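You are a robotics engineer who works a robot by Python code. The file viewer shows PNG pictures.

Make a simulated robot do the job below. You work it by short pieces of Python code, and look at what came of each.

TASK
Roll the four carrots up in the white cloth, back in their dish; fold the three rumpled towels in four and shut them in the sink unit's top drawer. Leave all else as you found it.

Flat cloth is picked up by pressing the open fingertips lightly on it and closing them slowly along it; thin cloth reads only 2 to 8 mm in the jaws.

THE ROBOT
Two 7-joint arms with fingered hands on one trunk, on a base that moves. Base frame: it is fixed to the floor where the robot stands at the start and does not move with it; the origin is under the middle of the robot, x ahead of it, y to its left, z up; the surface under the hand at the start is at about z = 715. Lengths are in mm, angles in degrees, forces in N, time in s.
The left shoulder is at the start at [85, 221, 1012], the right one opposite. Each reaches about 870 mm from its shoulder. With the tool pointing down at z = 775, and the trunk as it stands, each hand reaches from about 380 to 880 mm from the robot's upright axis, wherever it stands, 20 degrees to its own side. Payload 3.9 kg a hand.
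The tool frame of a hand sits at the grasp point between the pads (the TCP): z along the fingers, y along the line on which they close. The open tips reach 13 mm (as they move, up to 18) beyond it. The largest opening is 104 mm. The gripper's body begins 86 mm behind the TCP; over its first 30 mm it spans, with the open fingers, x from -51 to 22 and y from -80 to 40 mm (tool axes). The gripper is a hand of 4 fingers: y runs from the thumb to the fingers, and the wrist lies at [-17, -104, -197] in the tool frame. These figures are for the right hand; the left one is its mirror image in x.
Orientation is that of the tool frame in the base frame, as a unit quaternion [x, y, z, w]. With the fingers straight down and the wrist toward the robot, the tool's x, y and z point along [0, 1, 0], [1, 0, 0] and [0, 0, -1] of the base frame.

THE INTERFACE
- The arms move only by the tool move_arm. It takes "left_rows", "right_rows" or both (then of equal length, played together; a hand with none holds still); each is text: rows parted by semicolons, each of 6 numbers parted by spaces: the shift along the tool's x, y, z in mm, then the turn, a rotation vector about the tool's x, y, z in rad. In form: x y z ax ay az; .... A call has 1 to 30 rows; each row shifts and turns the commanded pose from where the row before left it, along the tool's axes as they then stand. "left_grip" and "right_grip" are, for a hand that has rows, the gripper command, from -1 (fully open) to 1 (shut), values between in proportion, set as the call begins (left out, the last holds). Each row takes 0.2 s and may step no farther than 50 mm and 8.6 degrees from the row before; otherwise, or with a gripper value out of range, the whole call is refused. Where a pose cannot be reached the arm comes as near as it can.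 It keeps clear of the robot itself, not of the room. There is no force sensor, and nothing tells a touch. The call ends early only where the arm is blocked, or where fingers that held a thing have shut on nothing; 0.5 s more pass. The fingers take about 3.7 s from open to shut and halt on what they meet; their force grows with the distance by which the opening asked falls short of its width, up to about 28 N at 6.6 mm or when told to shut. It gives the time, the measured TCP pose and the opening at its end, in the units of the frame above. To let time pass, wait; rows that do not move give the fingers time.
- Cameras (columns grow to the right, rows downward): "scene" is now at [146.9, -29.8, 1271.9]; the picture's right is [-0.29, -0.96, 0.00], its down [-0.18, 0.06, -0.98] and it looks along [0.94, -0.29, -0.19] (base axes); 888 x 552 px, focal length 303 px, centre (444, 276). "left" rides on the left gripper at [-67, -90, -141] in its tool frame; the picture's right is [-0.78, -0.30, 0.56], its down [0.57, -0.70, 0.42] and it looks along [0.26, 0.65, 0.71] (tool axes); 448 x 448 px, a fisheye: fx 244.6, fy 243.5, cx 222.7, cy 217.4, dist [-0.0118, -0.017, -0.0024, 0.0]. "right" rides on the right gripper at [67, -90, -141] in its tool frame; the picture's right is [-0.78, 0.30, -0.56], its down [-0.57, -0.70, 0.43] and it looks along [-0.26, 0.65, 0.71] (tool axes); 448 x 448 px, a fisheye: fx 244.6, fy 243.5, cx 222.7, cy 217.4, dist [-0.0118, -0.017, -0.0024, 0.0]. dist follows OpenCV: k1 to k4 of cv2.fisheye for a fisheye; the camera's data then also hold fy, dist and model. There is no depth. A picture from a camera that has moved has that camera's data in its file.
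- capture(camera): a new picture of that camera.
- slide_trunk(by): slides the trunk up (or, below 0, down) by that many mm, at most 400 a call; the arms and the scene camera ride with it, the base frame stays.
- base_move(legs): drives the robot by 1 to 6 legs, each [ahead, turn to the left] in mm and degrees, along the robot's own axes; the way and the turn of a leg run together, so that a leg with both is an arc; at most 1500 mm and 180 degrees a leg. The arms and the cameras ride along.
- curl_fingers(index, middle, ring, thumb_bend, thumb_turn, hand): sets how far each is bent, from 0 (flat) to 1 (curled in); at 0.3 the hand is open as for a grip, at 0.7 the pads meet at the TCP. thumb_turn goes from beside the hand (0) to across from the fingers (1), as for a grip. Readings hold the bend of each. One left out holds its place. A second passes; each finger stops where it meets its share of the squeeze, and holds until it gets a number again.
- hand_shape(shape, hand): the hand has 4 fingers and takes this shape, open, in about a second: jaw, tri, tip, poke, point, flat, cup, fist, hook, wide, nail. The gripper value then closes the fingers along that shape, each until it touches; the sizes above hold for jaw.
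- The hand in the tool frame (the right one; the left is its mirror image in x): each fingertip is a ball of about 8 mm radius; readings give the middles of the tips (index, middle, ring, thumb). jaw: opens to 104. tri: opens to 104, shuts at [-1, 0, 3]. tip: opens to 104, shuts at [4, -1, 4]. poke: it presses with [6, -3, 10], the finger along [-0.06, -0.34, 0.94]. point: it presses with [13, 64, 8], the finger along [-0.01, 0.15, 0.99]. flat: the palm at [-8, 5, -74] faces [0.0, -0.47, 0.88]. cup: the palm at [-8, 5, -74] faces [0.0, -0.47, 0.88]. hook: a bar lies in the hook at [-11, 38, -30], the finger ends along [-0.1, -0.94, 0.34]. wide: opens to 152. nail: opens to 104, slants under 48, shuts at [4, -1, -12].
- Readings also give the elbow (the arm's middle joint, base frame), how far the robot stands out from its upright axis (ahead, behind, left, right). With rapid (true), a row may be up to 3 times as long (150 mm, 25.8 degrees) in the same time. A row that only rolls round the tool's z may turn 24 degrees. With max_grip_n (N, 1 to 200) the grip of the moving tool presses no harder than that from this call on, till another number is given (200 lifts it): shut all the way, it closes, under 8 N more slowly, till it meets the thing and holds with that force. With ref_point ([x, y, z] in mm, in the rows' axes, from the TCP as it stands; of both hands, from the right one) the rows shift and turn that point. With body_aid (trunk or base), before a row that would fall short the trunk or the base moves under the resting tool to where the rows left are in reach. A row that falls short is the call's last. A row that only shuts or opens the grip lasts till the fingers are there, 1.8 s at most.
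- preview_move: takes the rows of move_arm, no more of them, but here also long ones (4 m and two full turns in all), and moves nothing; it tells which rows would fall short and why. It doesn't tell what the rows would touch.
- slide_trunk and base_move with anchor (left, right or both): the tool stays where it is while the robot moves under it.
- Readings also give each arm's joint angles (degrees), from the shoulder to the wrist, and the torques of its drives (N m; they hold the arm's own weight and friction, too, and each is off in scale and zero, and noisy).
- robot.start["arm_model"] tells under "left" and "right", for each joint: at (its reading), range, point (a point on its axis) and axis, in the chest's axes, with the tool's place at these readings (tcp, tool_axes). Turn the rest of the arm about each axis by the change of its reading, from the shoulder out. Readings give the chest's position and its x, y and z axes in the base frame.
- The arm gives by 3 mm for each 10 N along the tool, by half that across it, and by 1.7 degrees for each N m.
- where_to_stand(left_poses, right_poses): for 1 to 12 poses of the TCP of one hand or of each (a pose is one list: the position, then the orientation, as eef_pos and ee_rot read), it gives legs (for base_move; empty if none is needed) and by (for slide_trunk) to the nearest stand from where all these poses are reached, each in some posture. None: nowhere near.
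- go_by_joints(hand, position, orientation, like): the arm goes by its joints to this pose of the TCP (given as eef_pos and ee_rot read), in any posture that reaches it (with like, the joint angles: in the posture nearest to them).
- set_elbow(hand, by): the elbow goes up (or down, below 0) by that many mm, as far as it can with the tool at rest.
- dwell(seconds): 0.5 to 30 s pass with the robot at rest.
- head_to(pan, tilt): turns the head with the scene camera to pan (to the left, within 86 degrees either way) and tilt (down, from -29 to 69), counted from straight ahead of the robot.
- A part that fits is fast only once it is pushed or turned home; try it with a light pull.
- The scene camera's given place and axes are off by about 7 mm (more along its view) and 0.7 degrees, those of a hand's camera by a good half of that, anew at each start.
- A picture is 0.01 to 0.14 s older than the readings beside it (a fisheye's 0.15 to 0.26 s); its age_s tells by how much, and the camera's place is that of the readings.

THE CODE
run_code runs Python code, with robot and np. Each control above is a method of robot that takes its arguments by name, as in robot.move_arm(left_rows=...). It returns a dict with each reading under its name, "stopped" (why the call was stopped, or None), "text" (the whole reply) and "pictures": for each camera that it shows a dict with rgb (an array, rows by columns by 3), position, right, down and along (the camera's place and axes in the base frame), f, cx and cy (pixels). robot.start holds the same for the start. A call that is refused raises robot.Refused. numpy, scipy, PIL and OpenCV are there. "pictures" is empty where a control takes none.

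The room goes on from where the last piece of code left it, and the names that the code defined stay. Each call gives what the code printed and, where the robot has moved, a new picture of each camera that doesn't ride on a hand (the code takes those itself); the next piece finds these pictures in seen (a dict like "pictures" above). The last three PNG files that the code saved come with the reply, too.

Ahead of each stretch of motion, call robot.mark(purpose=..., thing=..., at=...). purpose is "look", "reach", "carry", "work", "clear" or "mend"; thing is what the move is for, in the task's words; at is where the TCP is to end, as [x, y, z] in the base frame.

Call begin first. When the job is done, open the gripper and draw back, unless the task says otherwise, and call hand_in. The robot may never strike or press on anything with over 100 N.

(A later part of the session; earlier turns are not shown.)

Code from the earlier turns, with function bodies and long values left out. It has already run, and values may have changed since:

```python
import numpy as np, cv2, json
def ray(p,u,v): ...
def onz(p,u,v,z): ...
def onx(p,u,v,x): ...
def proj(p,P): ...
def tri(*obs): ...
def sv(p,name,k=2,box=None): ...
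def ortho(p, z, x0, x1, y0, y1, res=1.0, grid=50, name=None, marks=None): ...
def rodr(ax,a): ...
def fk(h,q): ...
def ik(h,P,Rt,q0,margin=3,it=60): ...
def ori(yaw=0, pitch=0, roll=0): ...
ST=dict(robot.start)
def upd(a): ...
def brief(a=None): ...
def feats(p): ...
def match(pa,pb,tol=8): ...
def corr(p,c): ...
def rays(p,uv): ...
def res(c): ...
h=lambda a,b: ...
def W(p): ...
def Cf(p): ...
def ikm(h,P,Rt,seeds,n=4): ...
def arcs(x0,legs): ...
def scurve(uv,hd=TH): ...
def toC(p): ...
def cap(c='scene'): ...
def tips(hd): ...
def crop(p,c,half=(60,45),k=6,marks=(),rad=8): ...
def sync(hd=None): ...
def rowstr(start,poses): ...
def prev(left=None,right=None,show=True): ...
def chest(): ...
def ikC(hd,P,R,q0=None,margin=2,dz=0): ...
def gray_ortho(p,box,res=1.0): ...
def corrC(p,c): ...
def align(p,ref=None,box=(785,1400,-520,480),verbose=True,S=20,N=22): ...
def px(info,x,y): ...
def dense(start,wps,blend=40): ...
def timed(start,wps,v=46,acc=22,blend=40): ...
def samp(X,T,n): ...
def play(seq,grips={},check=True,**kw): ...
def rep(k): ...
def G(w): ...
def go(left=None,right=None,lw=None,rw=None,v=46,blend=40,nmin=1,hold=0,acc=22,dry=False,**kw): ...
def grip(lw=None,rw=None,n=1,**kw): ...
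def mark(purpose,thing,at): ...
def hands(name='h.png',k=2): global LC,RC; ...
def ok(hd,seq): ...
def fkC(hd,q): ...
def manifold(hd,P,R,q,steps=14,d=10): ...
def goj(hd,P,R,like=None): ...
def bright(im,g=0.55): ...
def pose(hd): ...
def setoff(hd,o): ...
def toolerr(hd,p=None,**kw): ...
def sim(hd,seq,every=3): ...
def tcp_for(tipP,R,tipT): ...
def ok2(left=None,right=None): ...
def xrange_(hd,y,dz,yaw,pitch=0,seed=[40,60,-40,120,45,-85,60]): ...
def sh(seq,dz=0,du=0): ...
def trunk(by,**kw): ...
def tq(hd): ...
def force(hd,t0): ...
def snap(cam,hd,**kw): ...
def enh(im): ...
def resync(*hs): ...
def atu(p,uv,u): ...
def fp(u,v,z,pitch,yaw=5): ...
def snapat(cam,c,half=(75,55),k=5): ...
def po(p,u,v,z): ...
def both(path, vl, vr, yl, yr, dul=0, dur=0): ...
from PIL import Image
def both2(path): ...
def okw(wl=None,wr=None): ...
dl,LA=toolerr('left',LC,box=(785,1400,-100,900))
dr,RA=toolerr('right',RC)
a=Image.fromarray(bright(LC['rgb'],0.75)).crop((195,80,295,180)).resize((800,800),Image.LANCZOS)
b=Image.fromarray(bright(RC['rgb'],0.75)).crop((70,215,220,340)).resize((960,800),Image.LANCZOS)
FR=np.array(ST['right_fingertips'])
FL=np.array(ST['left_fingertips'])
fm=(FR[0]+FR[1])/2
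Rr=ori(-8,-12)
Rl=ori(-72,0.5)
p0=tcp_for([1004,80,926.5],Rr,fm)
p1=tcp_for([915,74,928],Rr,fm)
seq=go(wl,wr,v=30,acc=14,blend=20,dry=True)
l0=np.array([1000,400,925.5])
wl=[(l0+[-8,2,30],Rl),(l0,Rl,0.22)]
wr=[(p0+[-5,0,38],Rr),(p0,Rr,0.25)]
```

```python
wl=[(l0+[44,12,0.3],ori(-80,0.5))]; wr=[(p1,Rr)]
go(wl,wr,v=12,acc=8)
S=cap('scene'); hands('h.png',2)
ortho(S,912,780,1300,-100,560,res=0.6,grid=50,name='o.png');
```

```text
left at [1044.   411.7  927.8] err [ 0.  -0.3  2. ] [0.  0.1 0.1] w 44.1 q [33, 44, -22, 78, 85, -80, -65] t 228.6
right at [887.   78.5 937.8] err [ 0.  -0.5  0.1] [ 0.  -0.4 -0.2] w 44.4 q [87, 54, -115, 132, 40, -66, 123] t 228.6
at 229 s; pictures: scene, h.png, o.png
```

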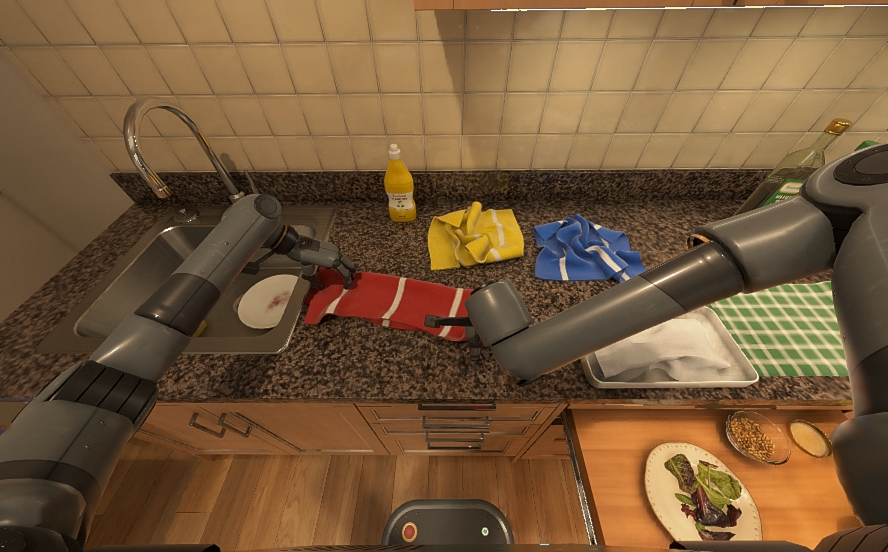

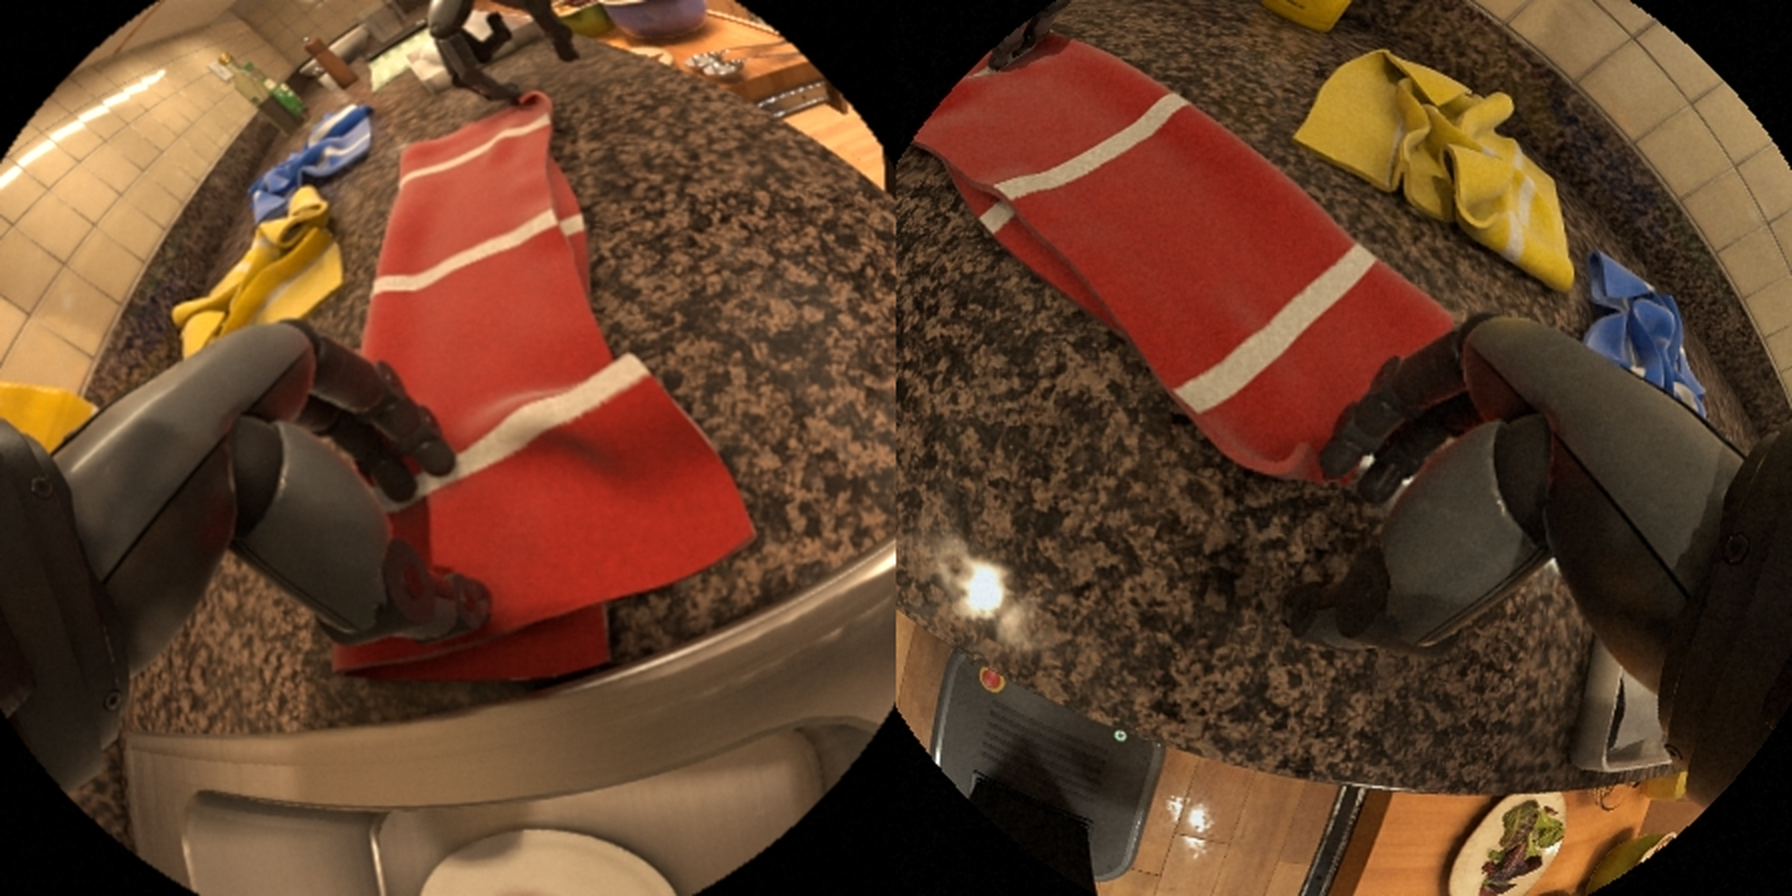

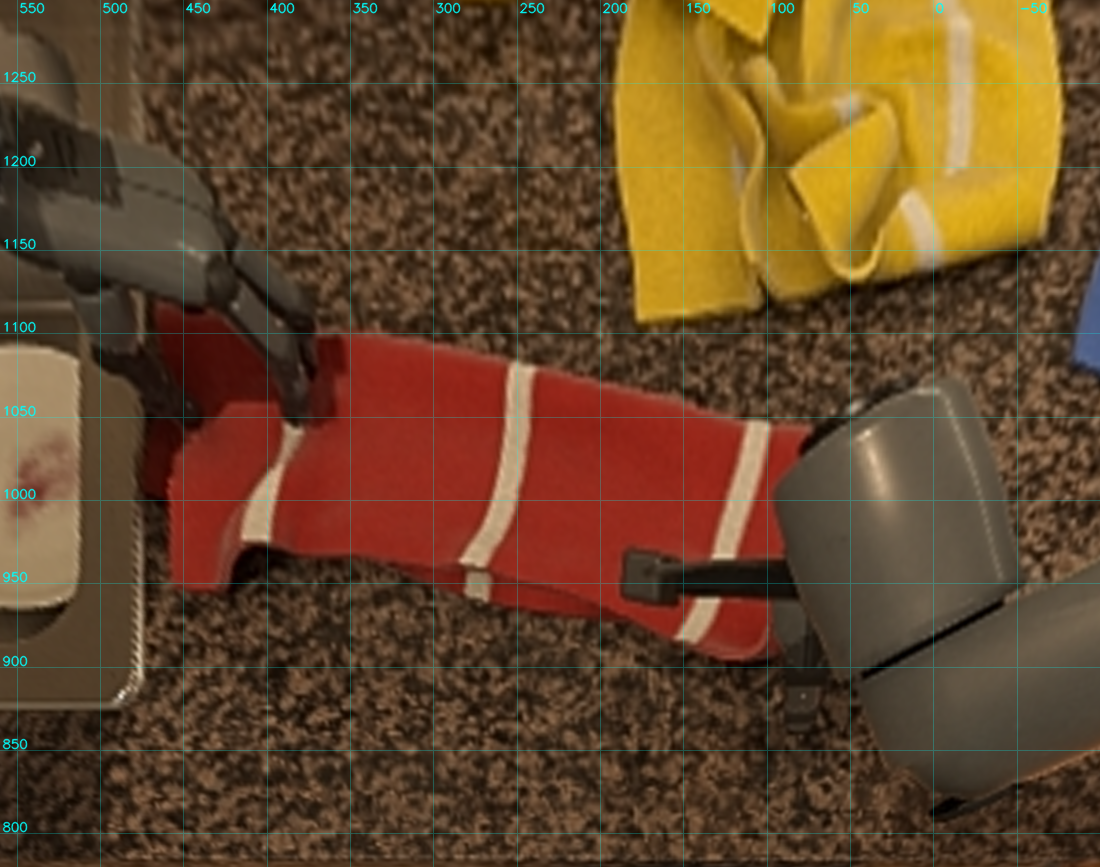

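```python
a=Image.fromarray(bright(LC['rgb'],0.75)).crop((205,10,305,110)).resize((800,800),Image.LANCZOS)
b=Image.fromarray(bright(RC['rgb'],0.65)).crop((130,160,274,280)).resize((960,800),Image.LANCZOS)
Image.fromarray(np.hstack([np.array(a),np.array(b)])).save('b.png')
print(tips('right').round())
```

```text
[[917.  83. 928.]
 [913.  63. 928.]
 [885.  48. 991.]
 [856.  82. 941.]]
at 229 s; pictures: b.png
```

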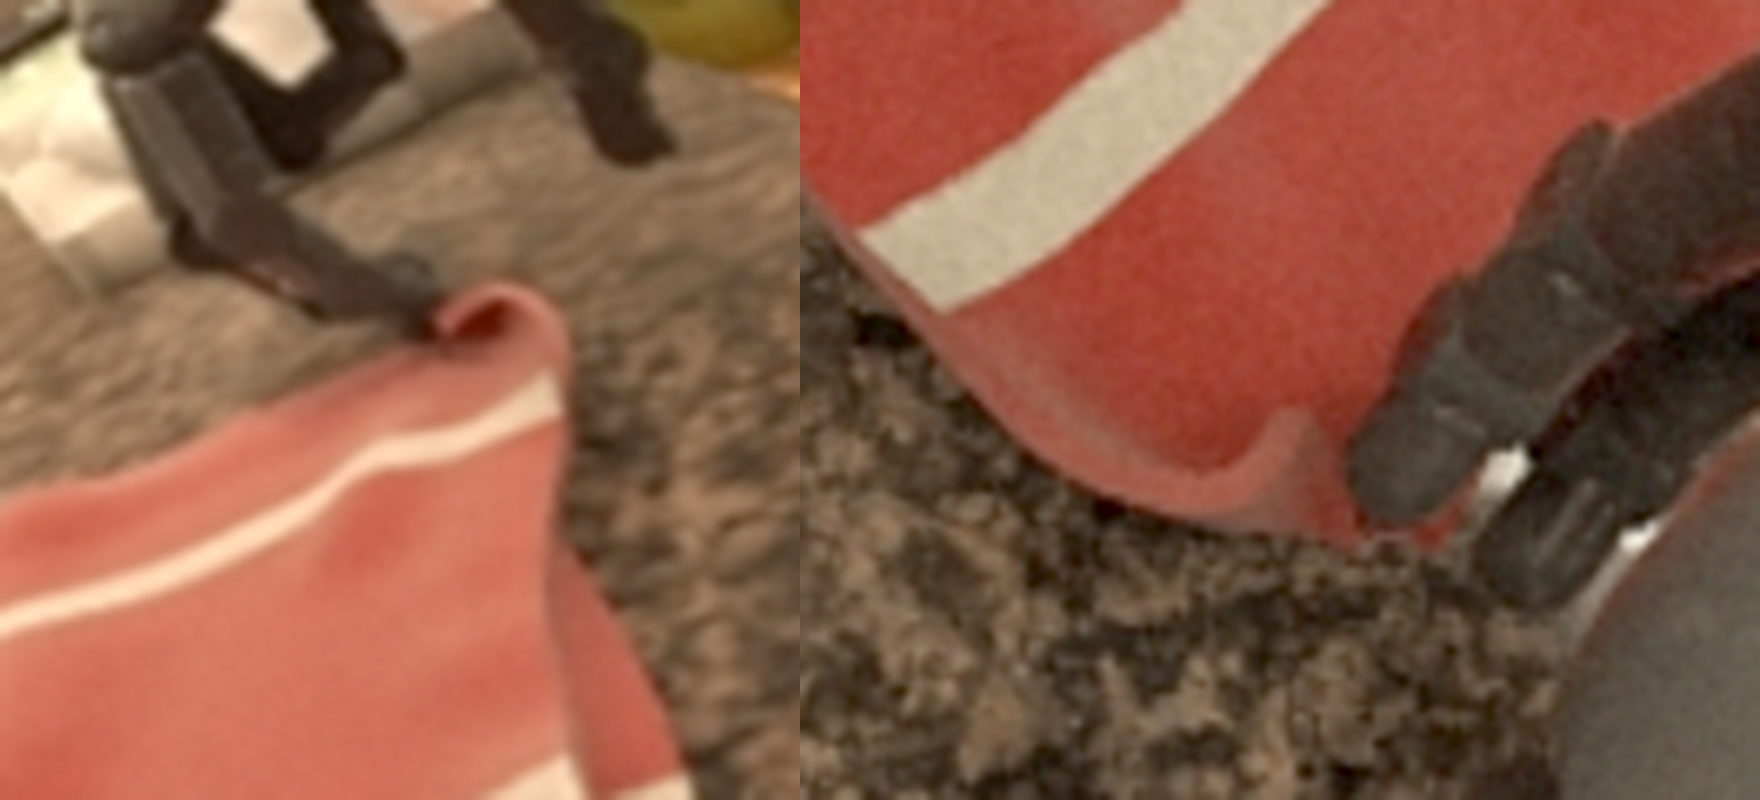

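```python
mark('mend','red towel',[965,432,960])
wl=[([1040,412,955],ori(-80,0.5),0.6),([972,432,975],ori(-65,0.5))]
wr=[([880,62,945],Rr,0.6),([890,45,990],ori(15,-5)),([960,40,1010],ori(70,0))]
seq=go(wl,wr,v=40,acc=18,blend=20,dry=True); sim('right',seq['right'])
go(wl,wr,v=40,acc=18,blend=20,lw=32)
S=cap('scene'); hands('h.png',2)
dl,LA=toolerr('left',LC,box=(785,1400,-100,900)); dr,RA=toolerr('right',RC)
a=bright(ortho(LA,914,900,1120,320,520,res=0.25,grid=25),0.8); b=bright(ortho(RA,916,870,1090,10,230,res=0.25,grid=25),0.8)
Image.fromarray(np.hstack([a,b])).save('a.png')
```

```text
14 rows: ['every row is in reach', 'left fingertips at the last pose, as now bent (base frame): [[1019.0, 302.0, 974.0], [1038.0, 309.0, 974.0], [1044.0, 350.0, 1032.0], [1007.0, 362.0, 975.0]]']
right [883.  69. 942.] [  87   56 -116  134   39  -66  122] 0.4 elb [ 789. -239. 1338.]
right [887.  49. 978.] [  91   68 -120  140   29  -57  107] 0.0 elb [ 753. -278. 1366.]
right [908.  44. 995.] [  95   74 -124  138   27  -39   86] 0.1 elb [ 728. -296. 1383.]
right [ 934.   42. 1003.] [ 104   73 -131  131   37  -18   63] 0.3 elb [ 729. -285. 1409.]
right [ 957.   40. 1009.] [ 114   64 -145  116   14   10   76] 0.3 elb [ 750. -245. 1442.]
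right [ 960.   40. 1010.] [ 114   63 -145  115   14   12   76] 0.2 elb [ 751. -244. 1442.]
STOPPED stopped in row 5 (left hand): the held thing left the tool; the commanded pose is now the measured one
left at [1038.3  413.   951.3] err [ 66.3 -19.  -23.7] [  0.    0.1 -14.8] w 29.4 q [32, 46, -21, 82, 86, -82, -62] t 229.9
right at [889.3  46.4 985.3] err [-70.7   6.4 -24.7] [ -3.8   4.3 -57.1] w 44.4 q [92, 70, -121, 141, 27, -54, 103] t 229.9
n 76 med 0.07 c [-0.34  0.52 -0.18 -5.55  5.89 -3.14]
left camera says TCP shift [-7.1  4.8 -3.4] OFF [-8.5  3.5 -2.9]
n 153 med 0.08 c [ 0.28 -0.55 -0.21  3.27  1.13 -1.2 ]
right camera says TCP shift [ 4.5  1.5 -0.6] OFF [3.2 1.8 0.9]
at 230 s; pictures: scene, h.png, a.png
```

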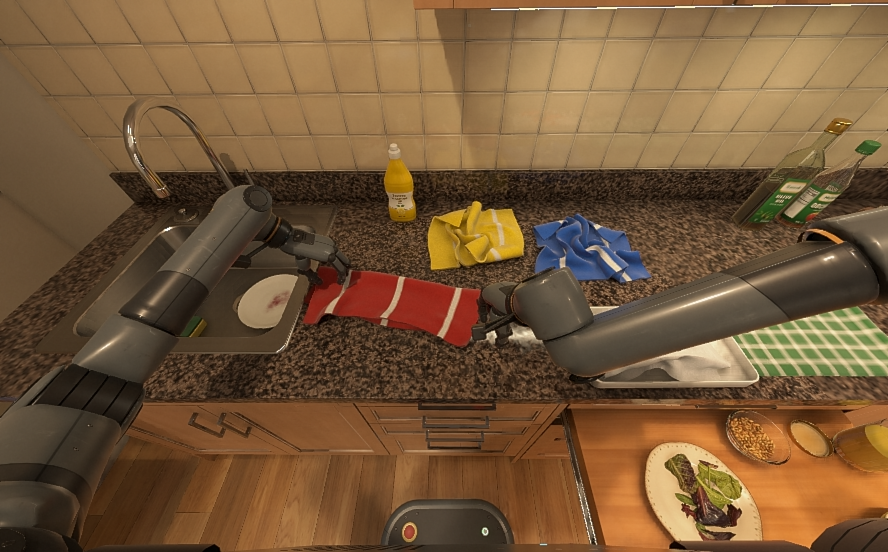

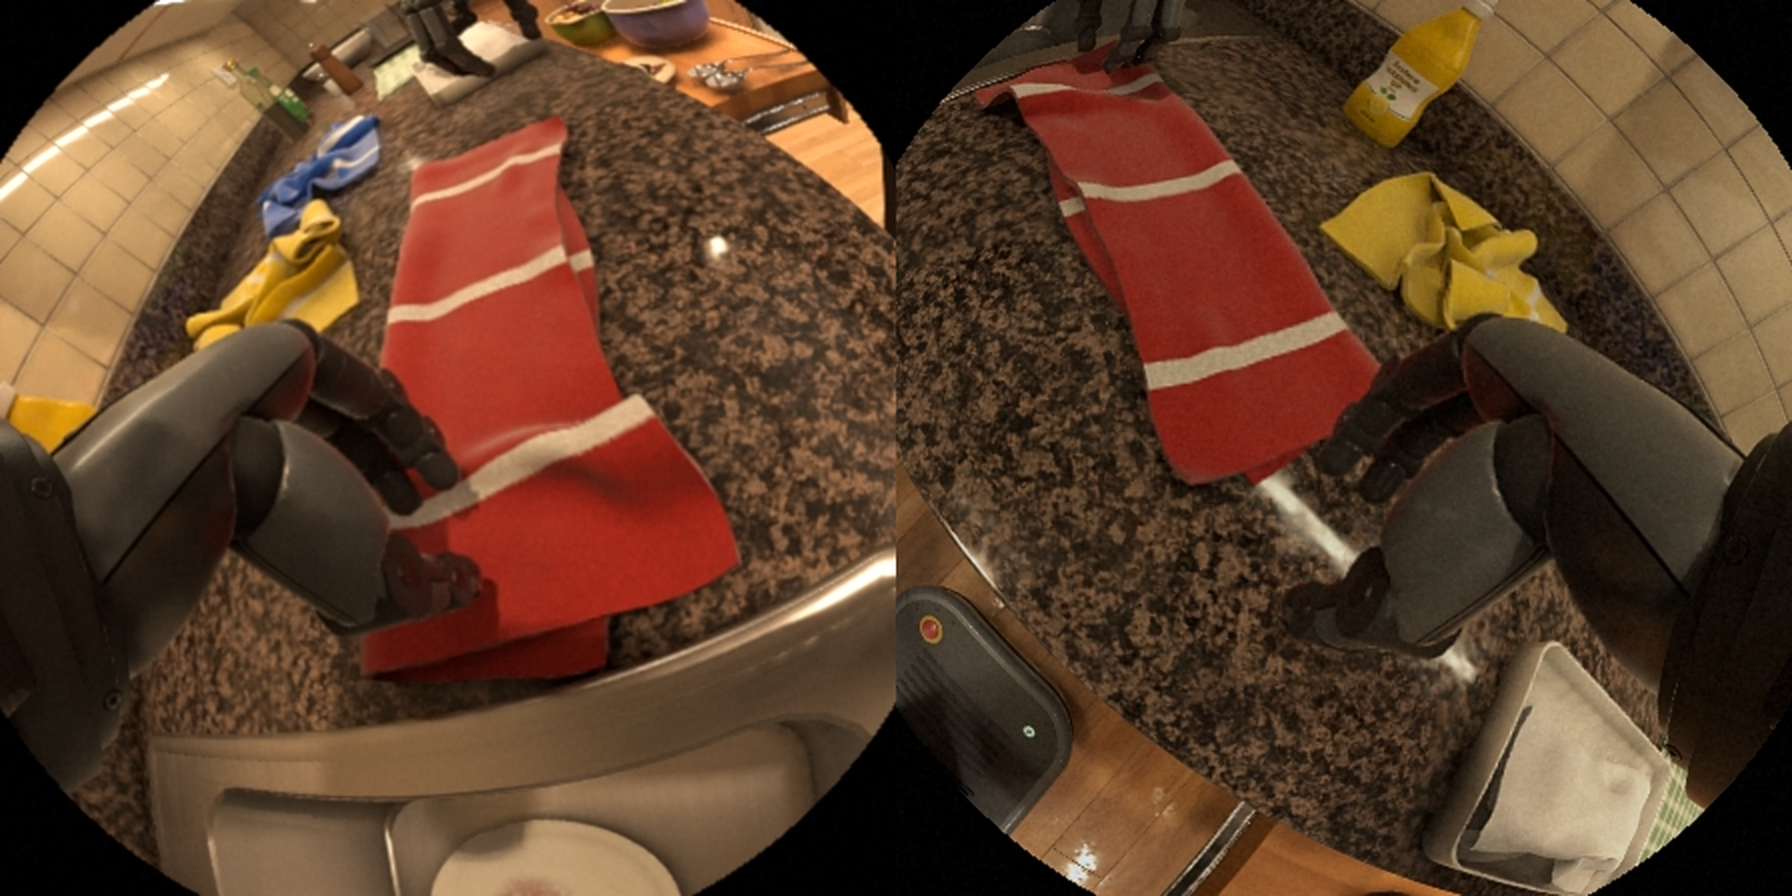

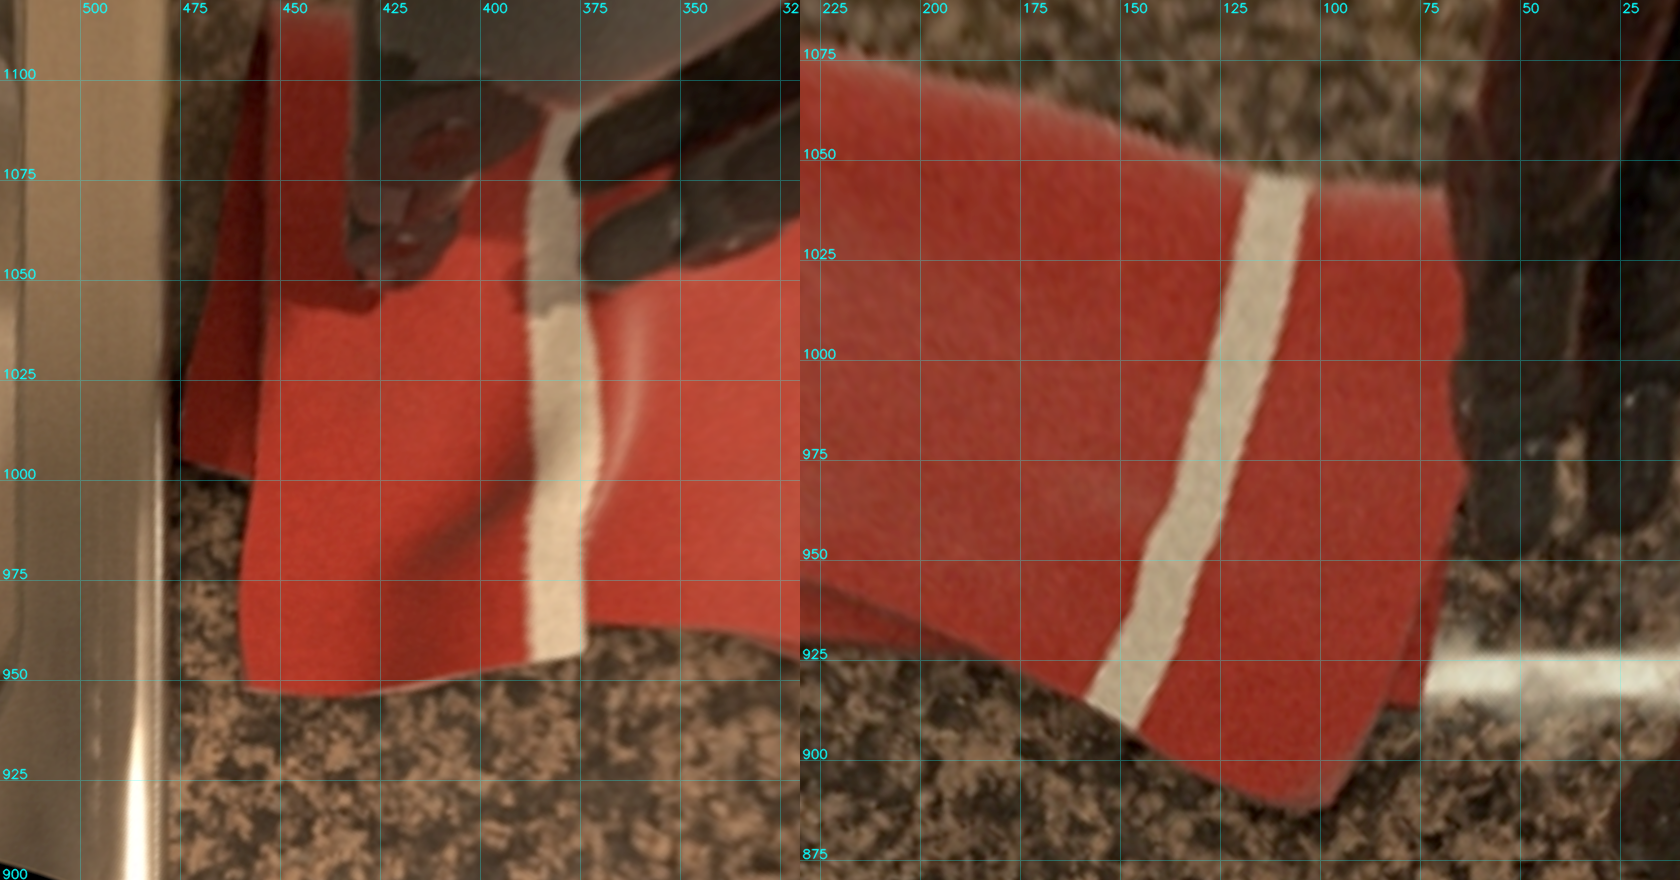

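```python
sync(); setoff('left',(-7.8,4.2,-3.1)); setoff('right',(4,1.6,0.3))
def dirv(a): return np.array([np.cos(np.radians(a)),np.sin(np.radians(a)),0])
pl=np.array([948,459,920.5])+37*dirv(-45); pr=np.array([888,100,922.])+37*dirv(22)
print(pl,pr)
Rl=ori(-45,0.7); Rr=ori(22,3.5)
mark('mend','red towel',pl)
wl=[(pl+[15,-3,38],ori(-52,0.7)),(pl+[0,0,20],Rl,0.5),(pl,Rl,0.2)]; wr=[(pr+[-3,-5,35],Rr),(pr+[0,0,18],Rr,0.5),(pr,Rr,0.2)]
go(wl,wr,v=34,acc=16,blend=15,lw=35,rw=35)
hands('h.png',2)
```

```text
[974.1629509 432.8370491 920.5      ] [922.30580262 113.86044396 922.        ]
left at [975.  433.  924.6] err [0.9 0.1 4.1] [ 0.1 -0.7 -0.2] w 35.0 q [5, 52, -13, 110, 66, -61, -24] t 232.8
right at [922.5 113.9 923. ] err [0.2 0.1 1. ] [-0.1 -0.3  0. ] w 34.9 q [80, 54, -118, 125, 8, -53, 109] t 232.8
at 233 s; pictures: scene, h.png
```

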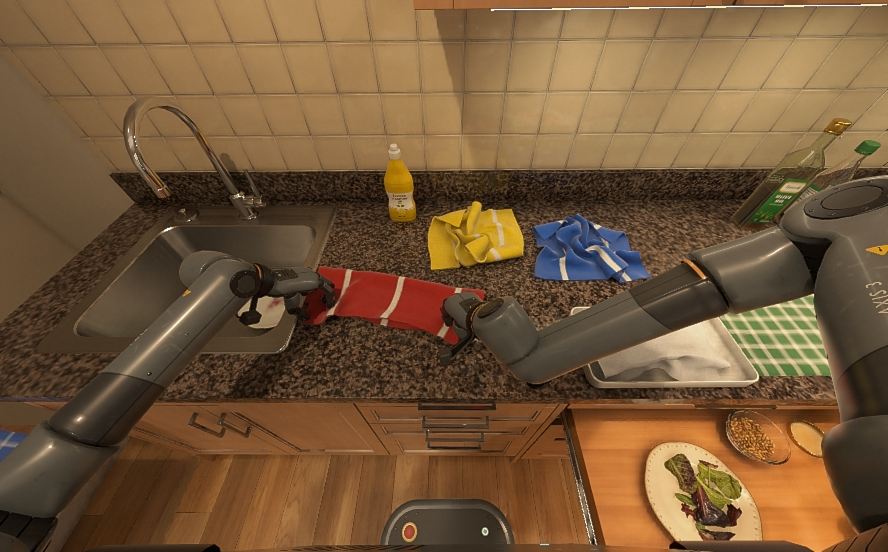

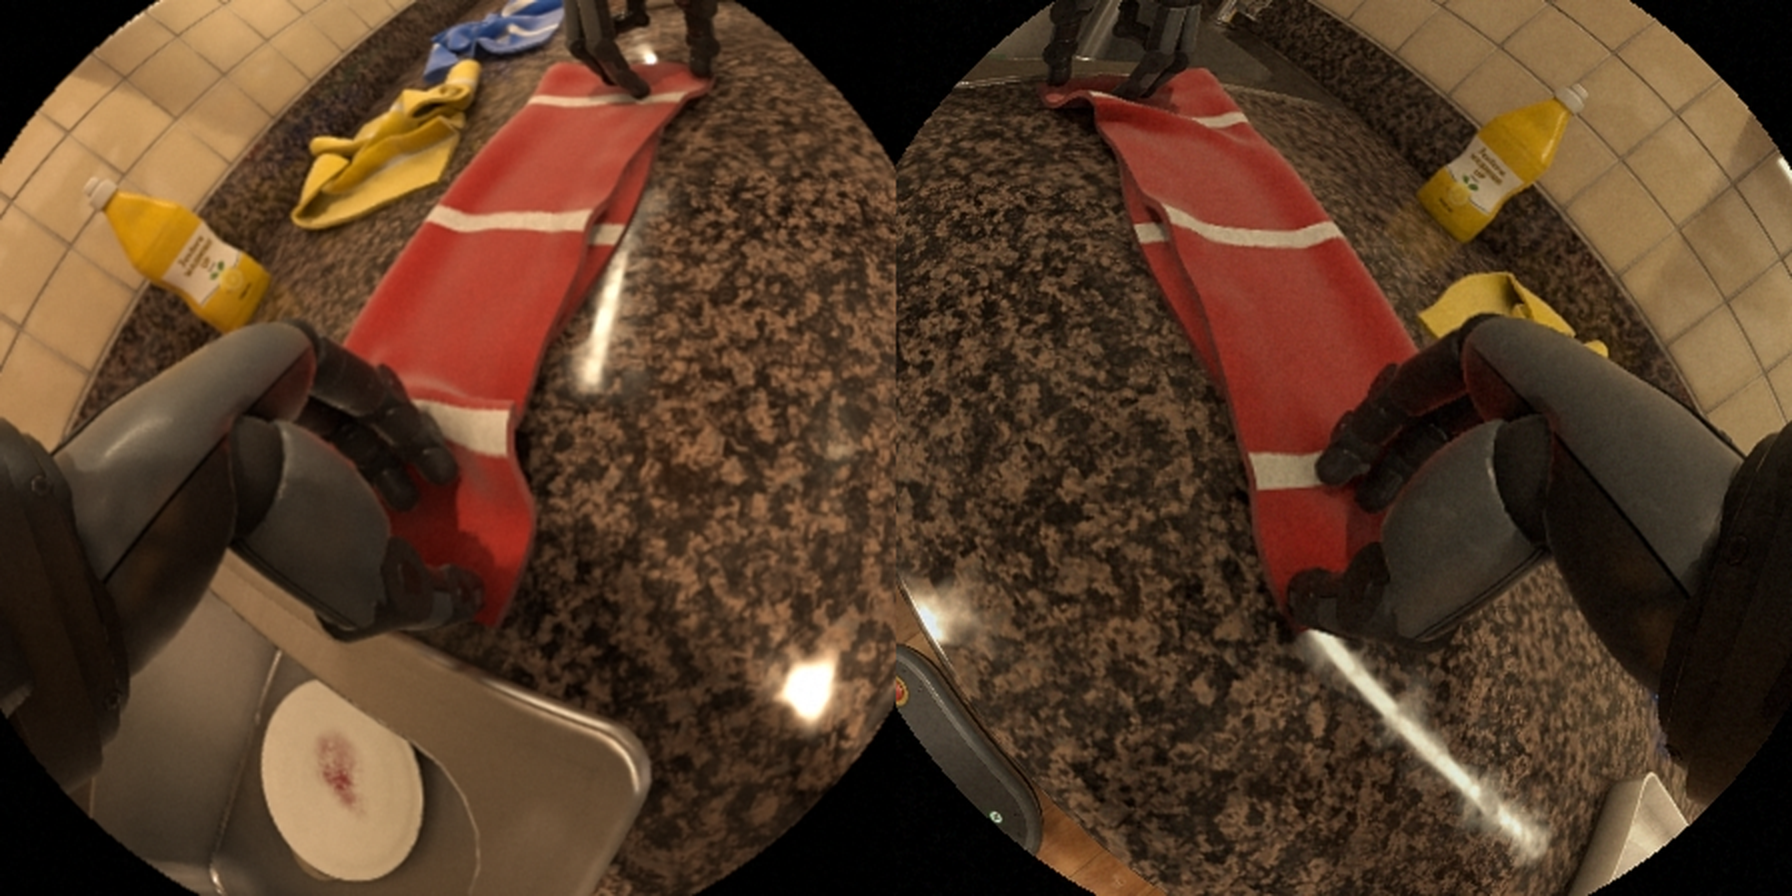

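```python
pl[2]=921.0; pr[2]=919.6
play({'left':[(pl,Rl)]*2,'right':[(pr,Rr)]*2},check=False)
grip(lw=0,rw=0,n=9,max_grip_n=7)
hands('h0.png',2)
go([(pl+[8,0,22],Rl)],[(pr+[5,0,22],Rr)],v=9,acc=6,lw=0,rw=0,max_grip_n=200)
hands('h.png',2)
```

```text
left at [974.5 433.4 925. ] err [0.3 0.6 4. ] [ 0.  -0.9 -0.2] w 34.9 q [5, 52, -13, 110, 66, -61, -24] t 233.8
right at [922.5 114.5 922.7] err [0.2 0.6 3.1] [-0.1 -0.3  0. ] w 34.2 q [80, 54, -118, 125, 8, -53, 109] t 233.8
left at [974.7 431.8 924.1] err [ 0.6 -1.   3.1] [ 0.  -0.6 -0.3] w 0.0 q [5, 52, -13, 110, 66, -61, -24] t 237.6
right at [923.9 115.7 923.5] err [1.6 1.8 3.9] [ 0.1 -0.7  0.1] w 0.0 q [80, 53, -118, 124, 8, -53, 110] t 237.6
left at [982.3 433.5 942.4] err [ 0.2  0.6 -0.6] [ 0.2 -0.2 -0.2] w 0.0 q [7, 53, -12, 110, 67, -64, -22] t 238.8
right at [927.5 114.5 941.7] err [0.2 0.7 0.1] [-0.1 -0.1  0. ] w 0.0 q [84, 55, -118, 127, 11, -52, 108] t 238.8
at 239 s; pictures: scene, h0.png, h.png
```

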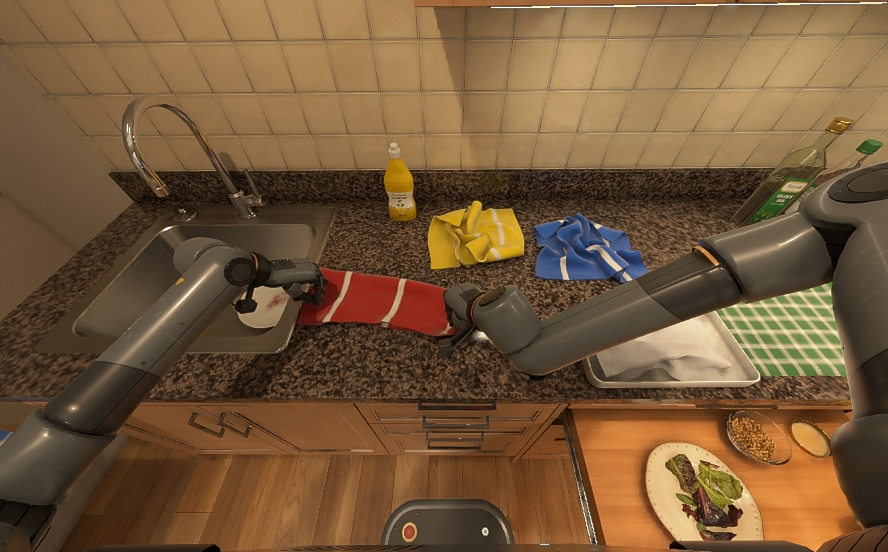

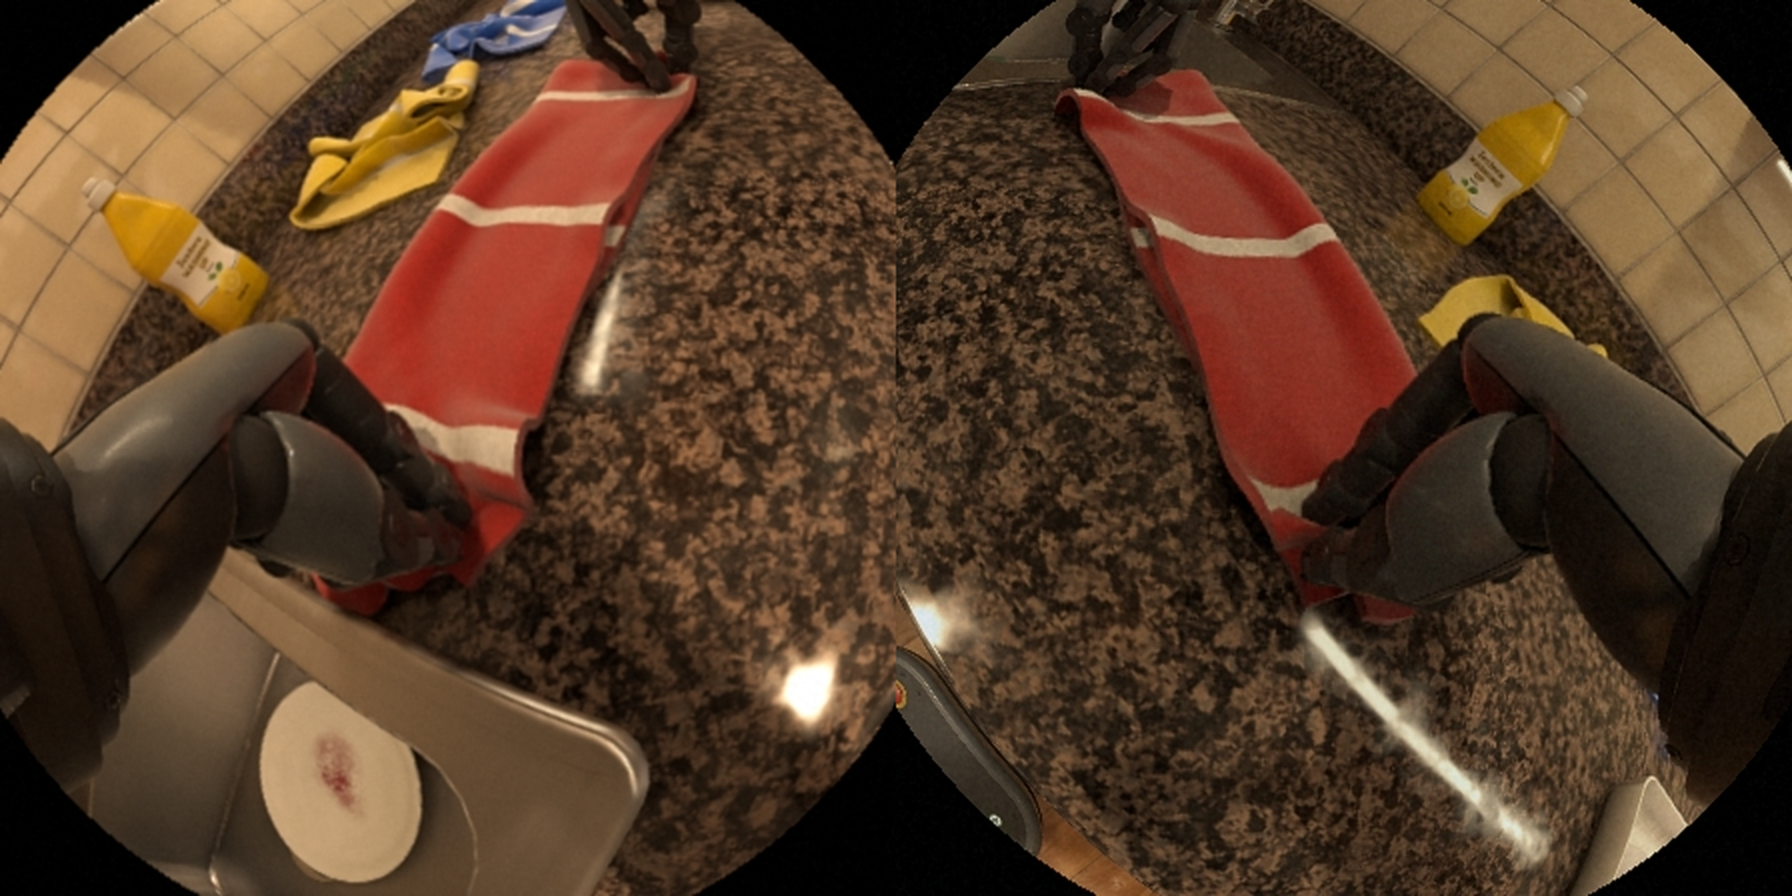

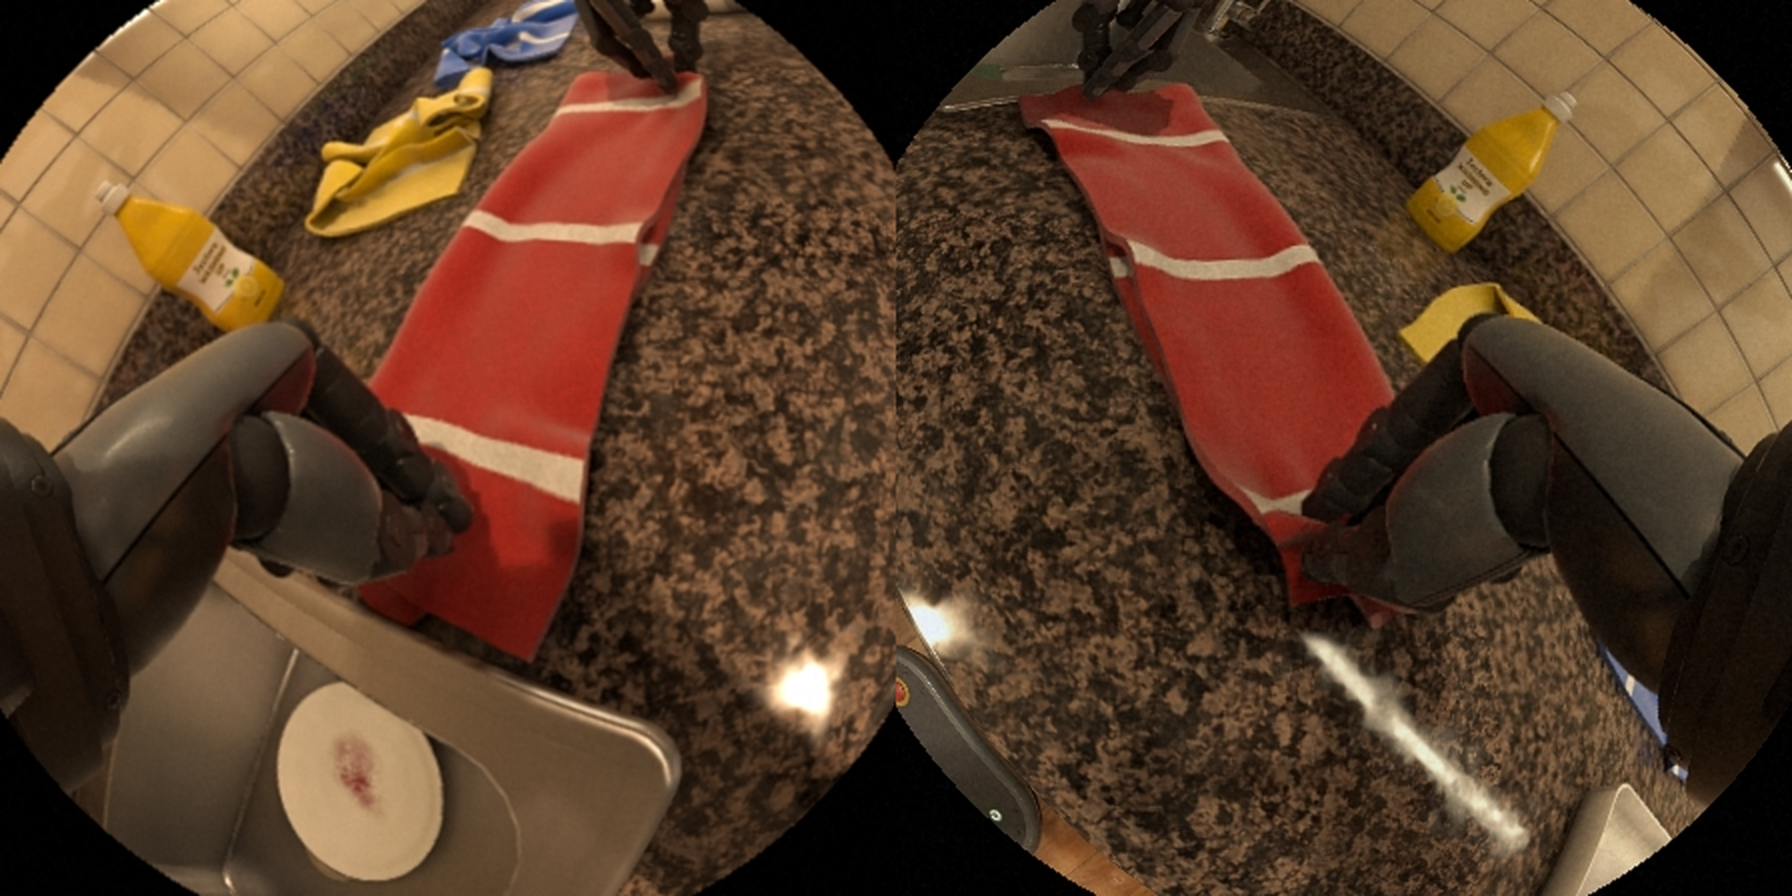

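```python
S=cap('scene')
dl,LA=toolerr('left',LC,box=(785,1400,-100,900)); dr,RA=toolerr('right',RC)
a=bright(ortho(LA,912,900,1120,320,520,res=0.25,grid=25),0.7); b=bright(ortho(RA,912,870,1090,10,230,res=0.25,grid=25),0.7)
Image.fromarray(np.hstack([a,b])).save('a.png')
a=Image.fromarray(bright(LC['rgb'],0.65)).crop((270,0,370,100)).resize((800,800),Image.LANCZOS)
b=Image.fromarray(bright(RC['rgb'],0.6)).crop((140,210,284,330)).resize((960,800),Image.LANCZOS)
Image.fromarray(np.hstack([np.array(a),np.array(b)])).save('b.png')
ortho(S,912,780,1300,-100,560,res=0.6,grid=50,name='o.png');
```

```text
n 47 med 0.13 c [-0.2   0.54 -0.11 -8.42  2.56 -1.72]
left camera says TCP shift [-9.8  1.9 -2.7] OFF [-7.8  4.2 -3.1]
n 138 med 0.12 c [ 0.29 -0.88  0.3   2.35  1.14 -2.01]
right camera says TCP shift [ 4.5  2.4 -0.3] OFF [4.  1.6 0.3]
at 239 s; pictures: a.png, b.png, o.png
```

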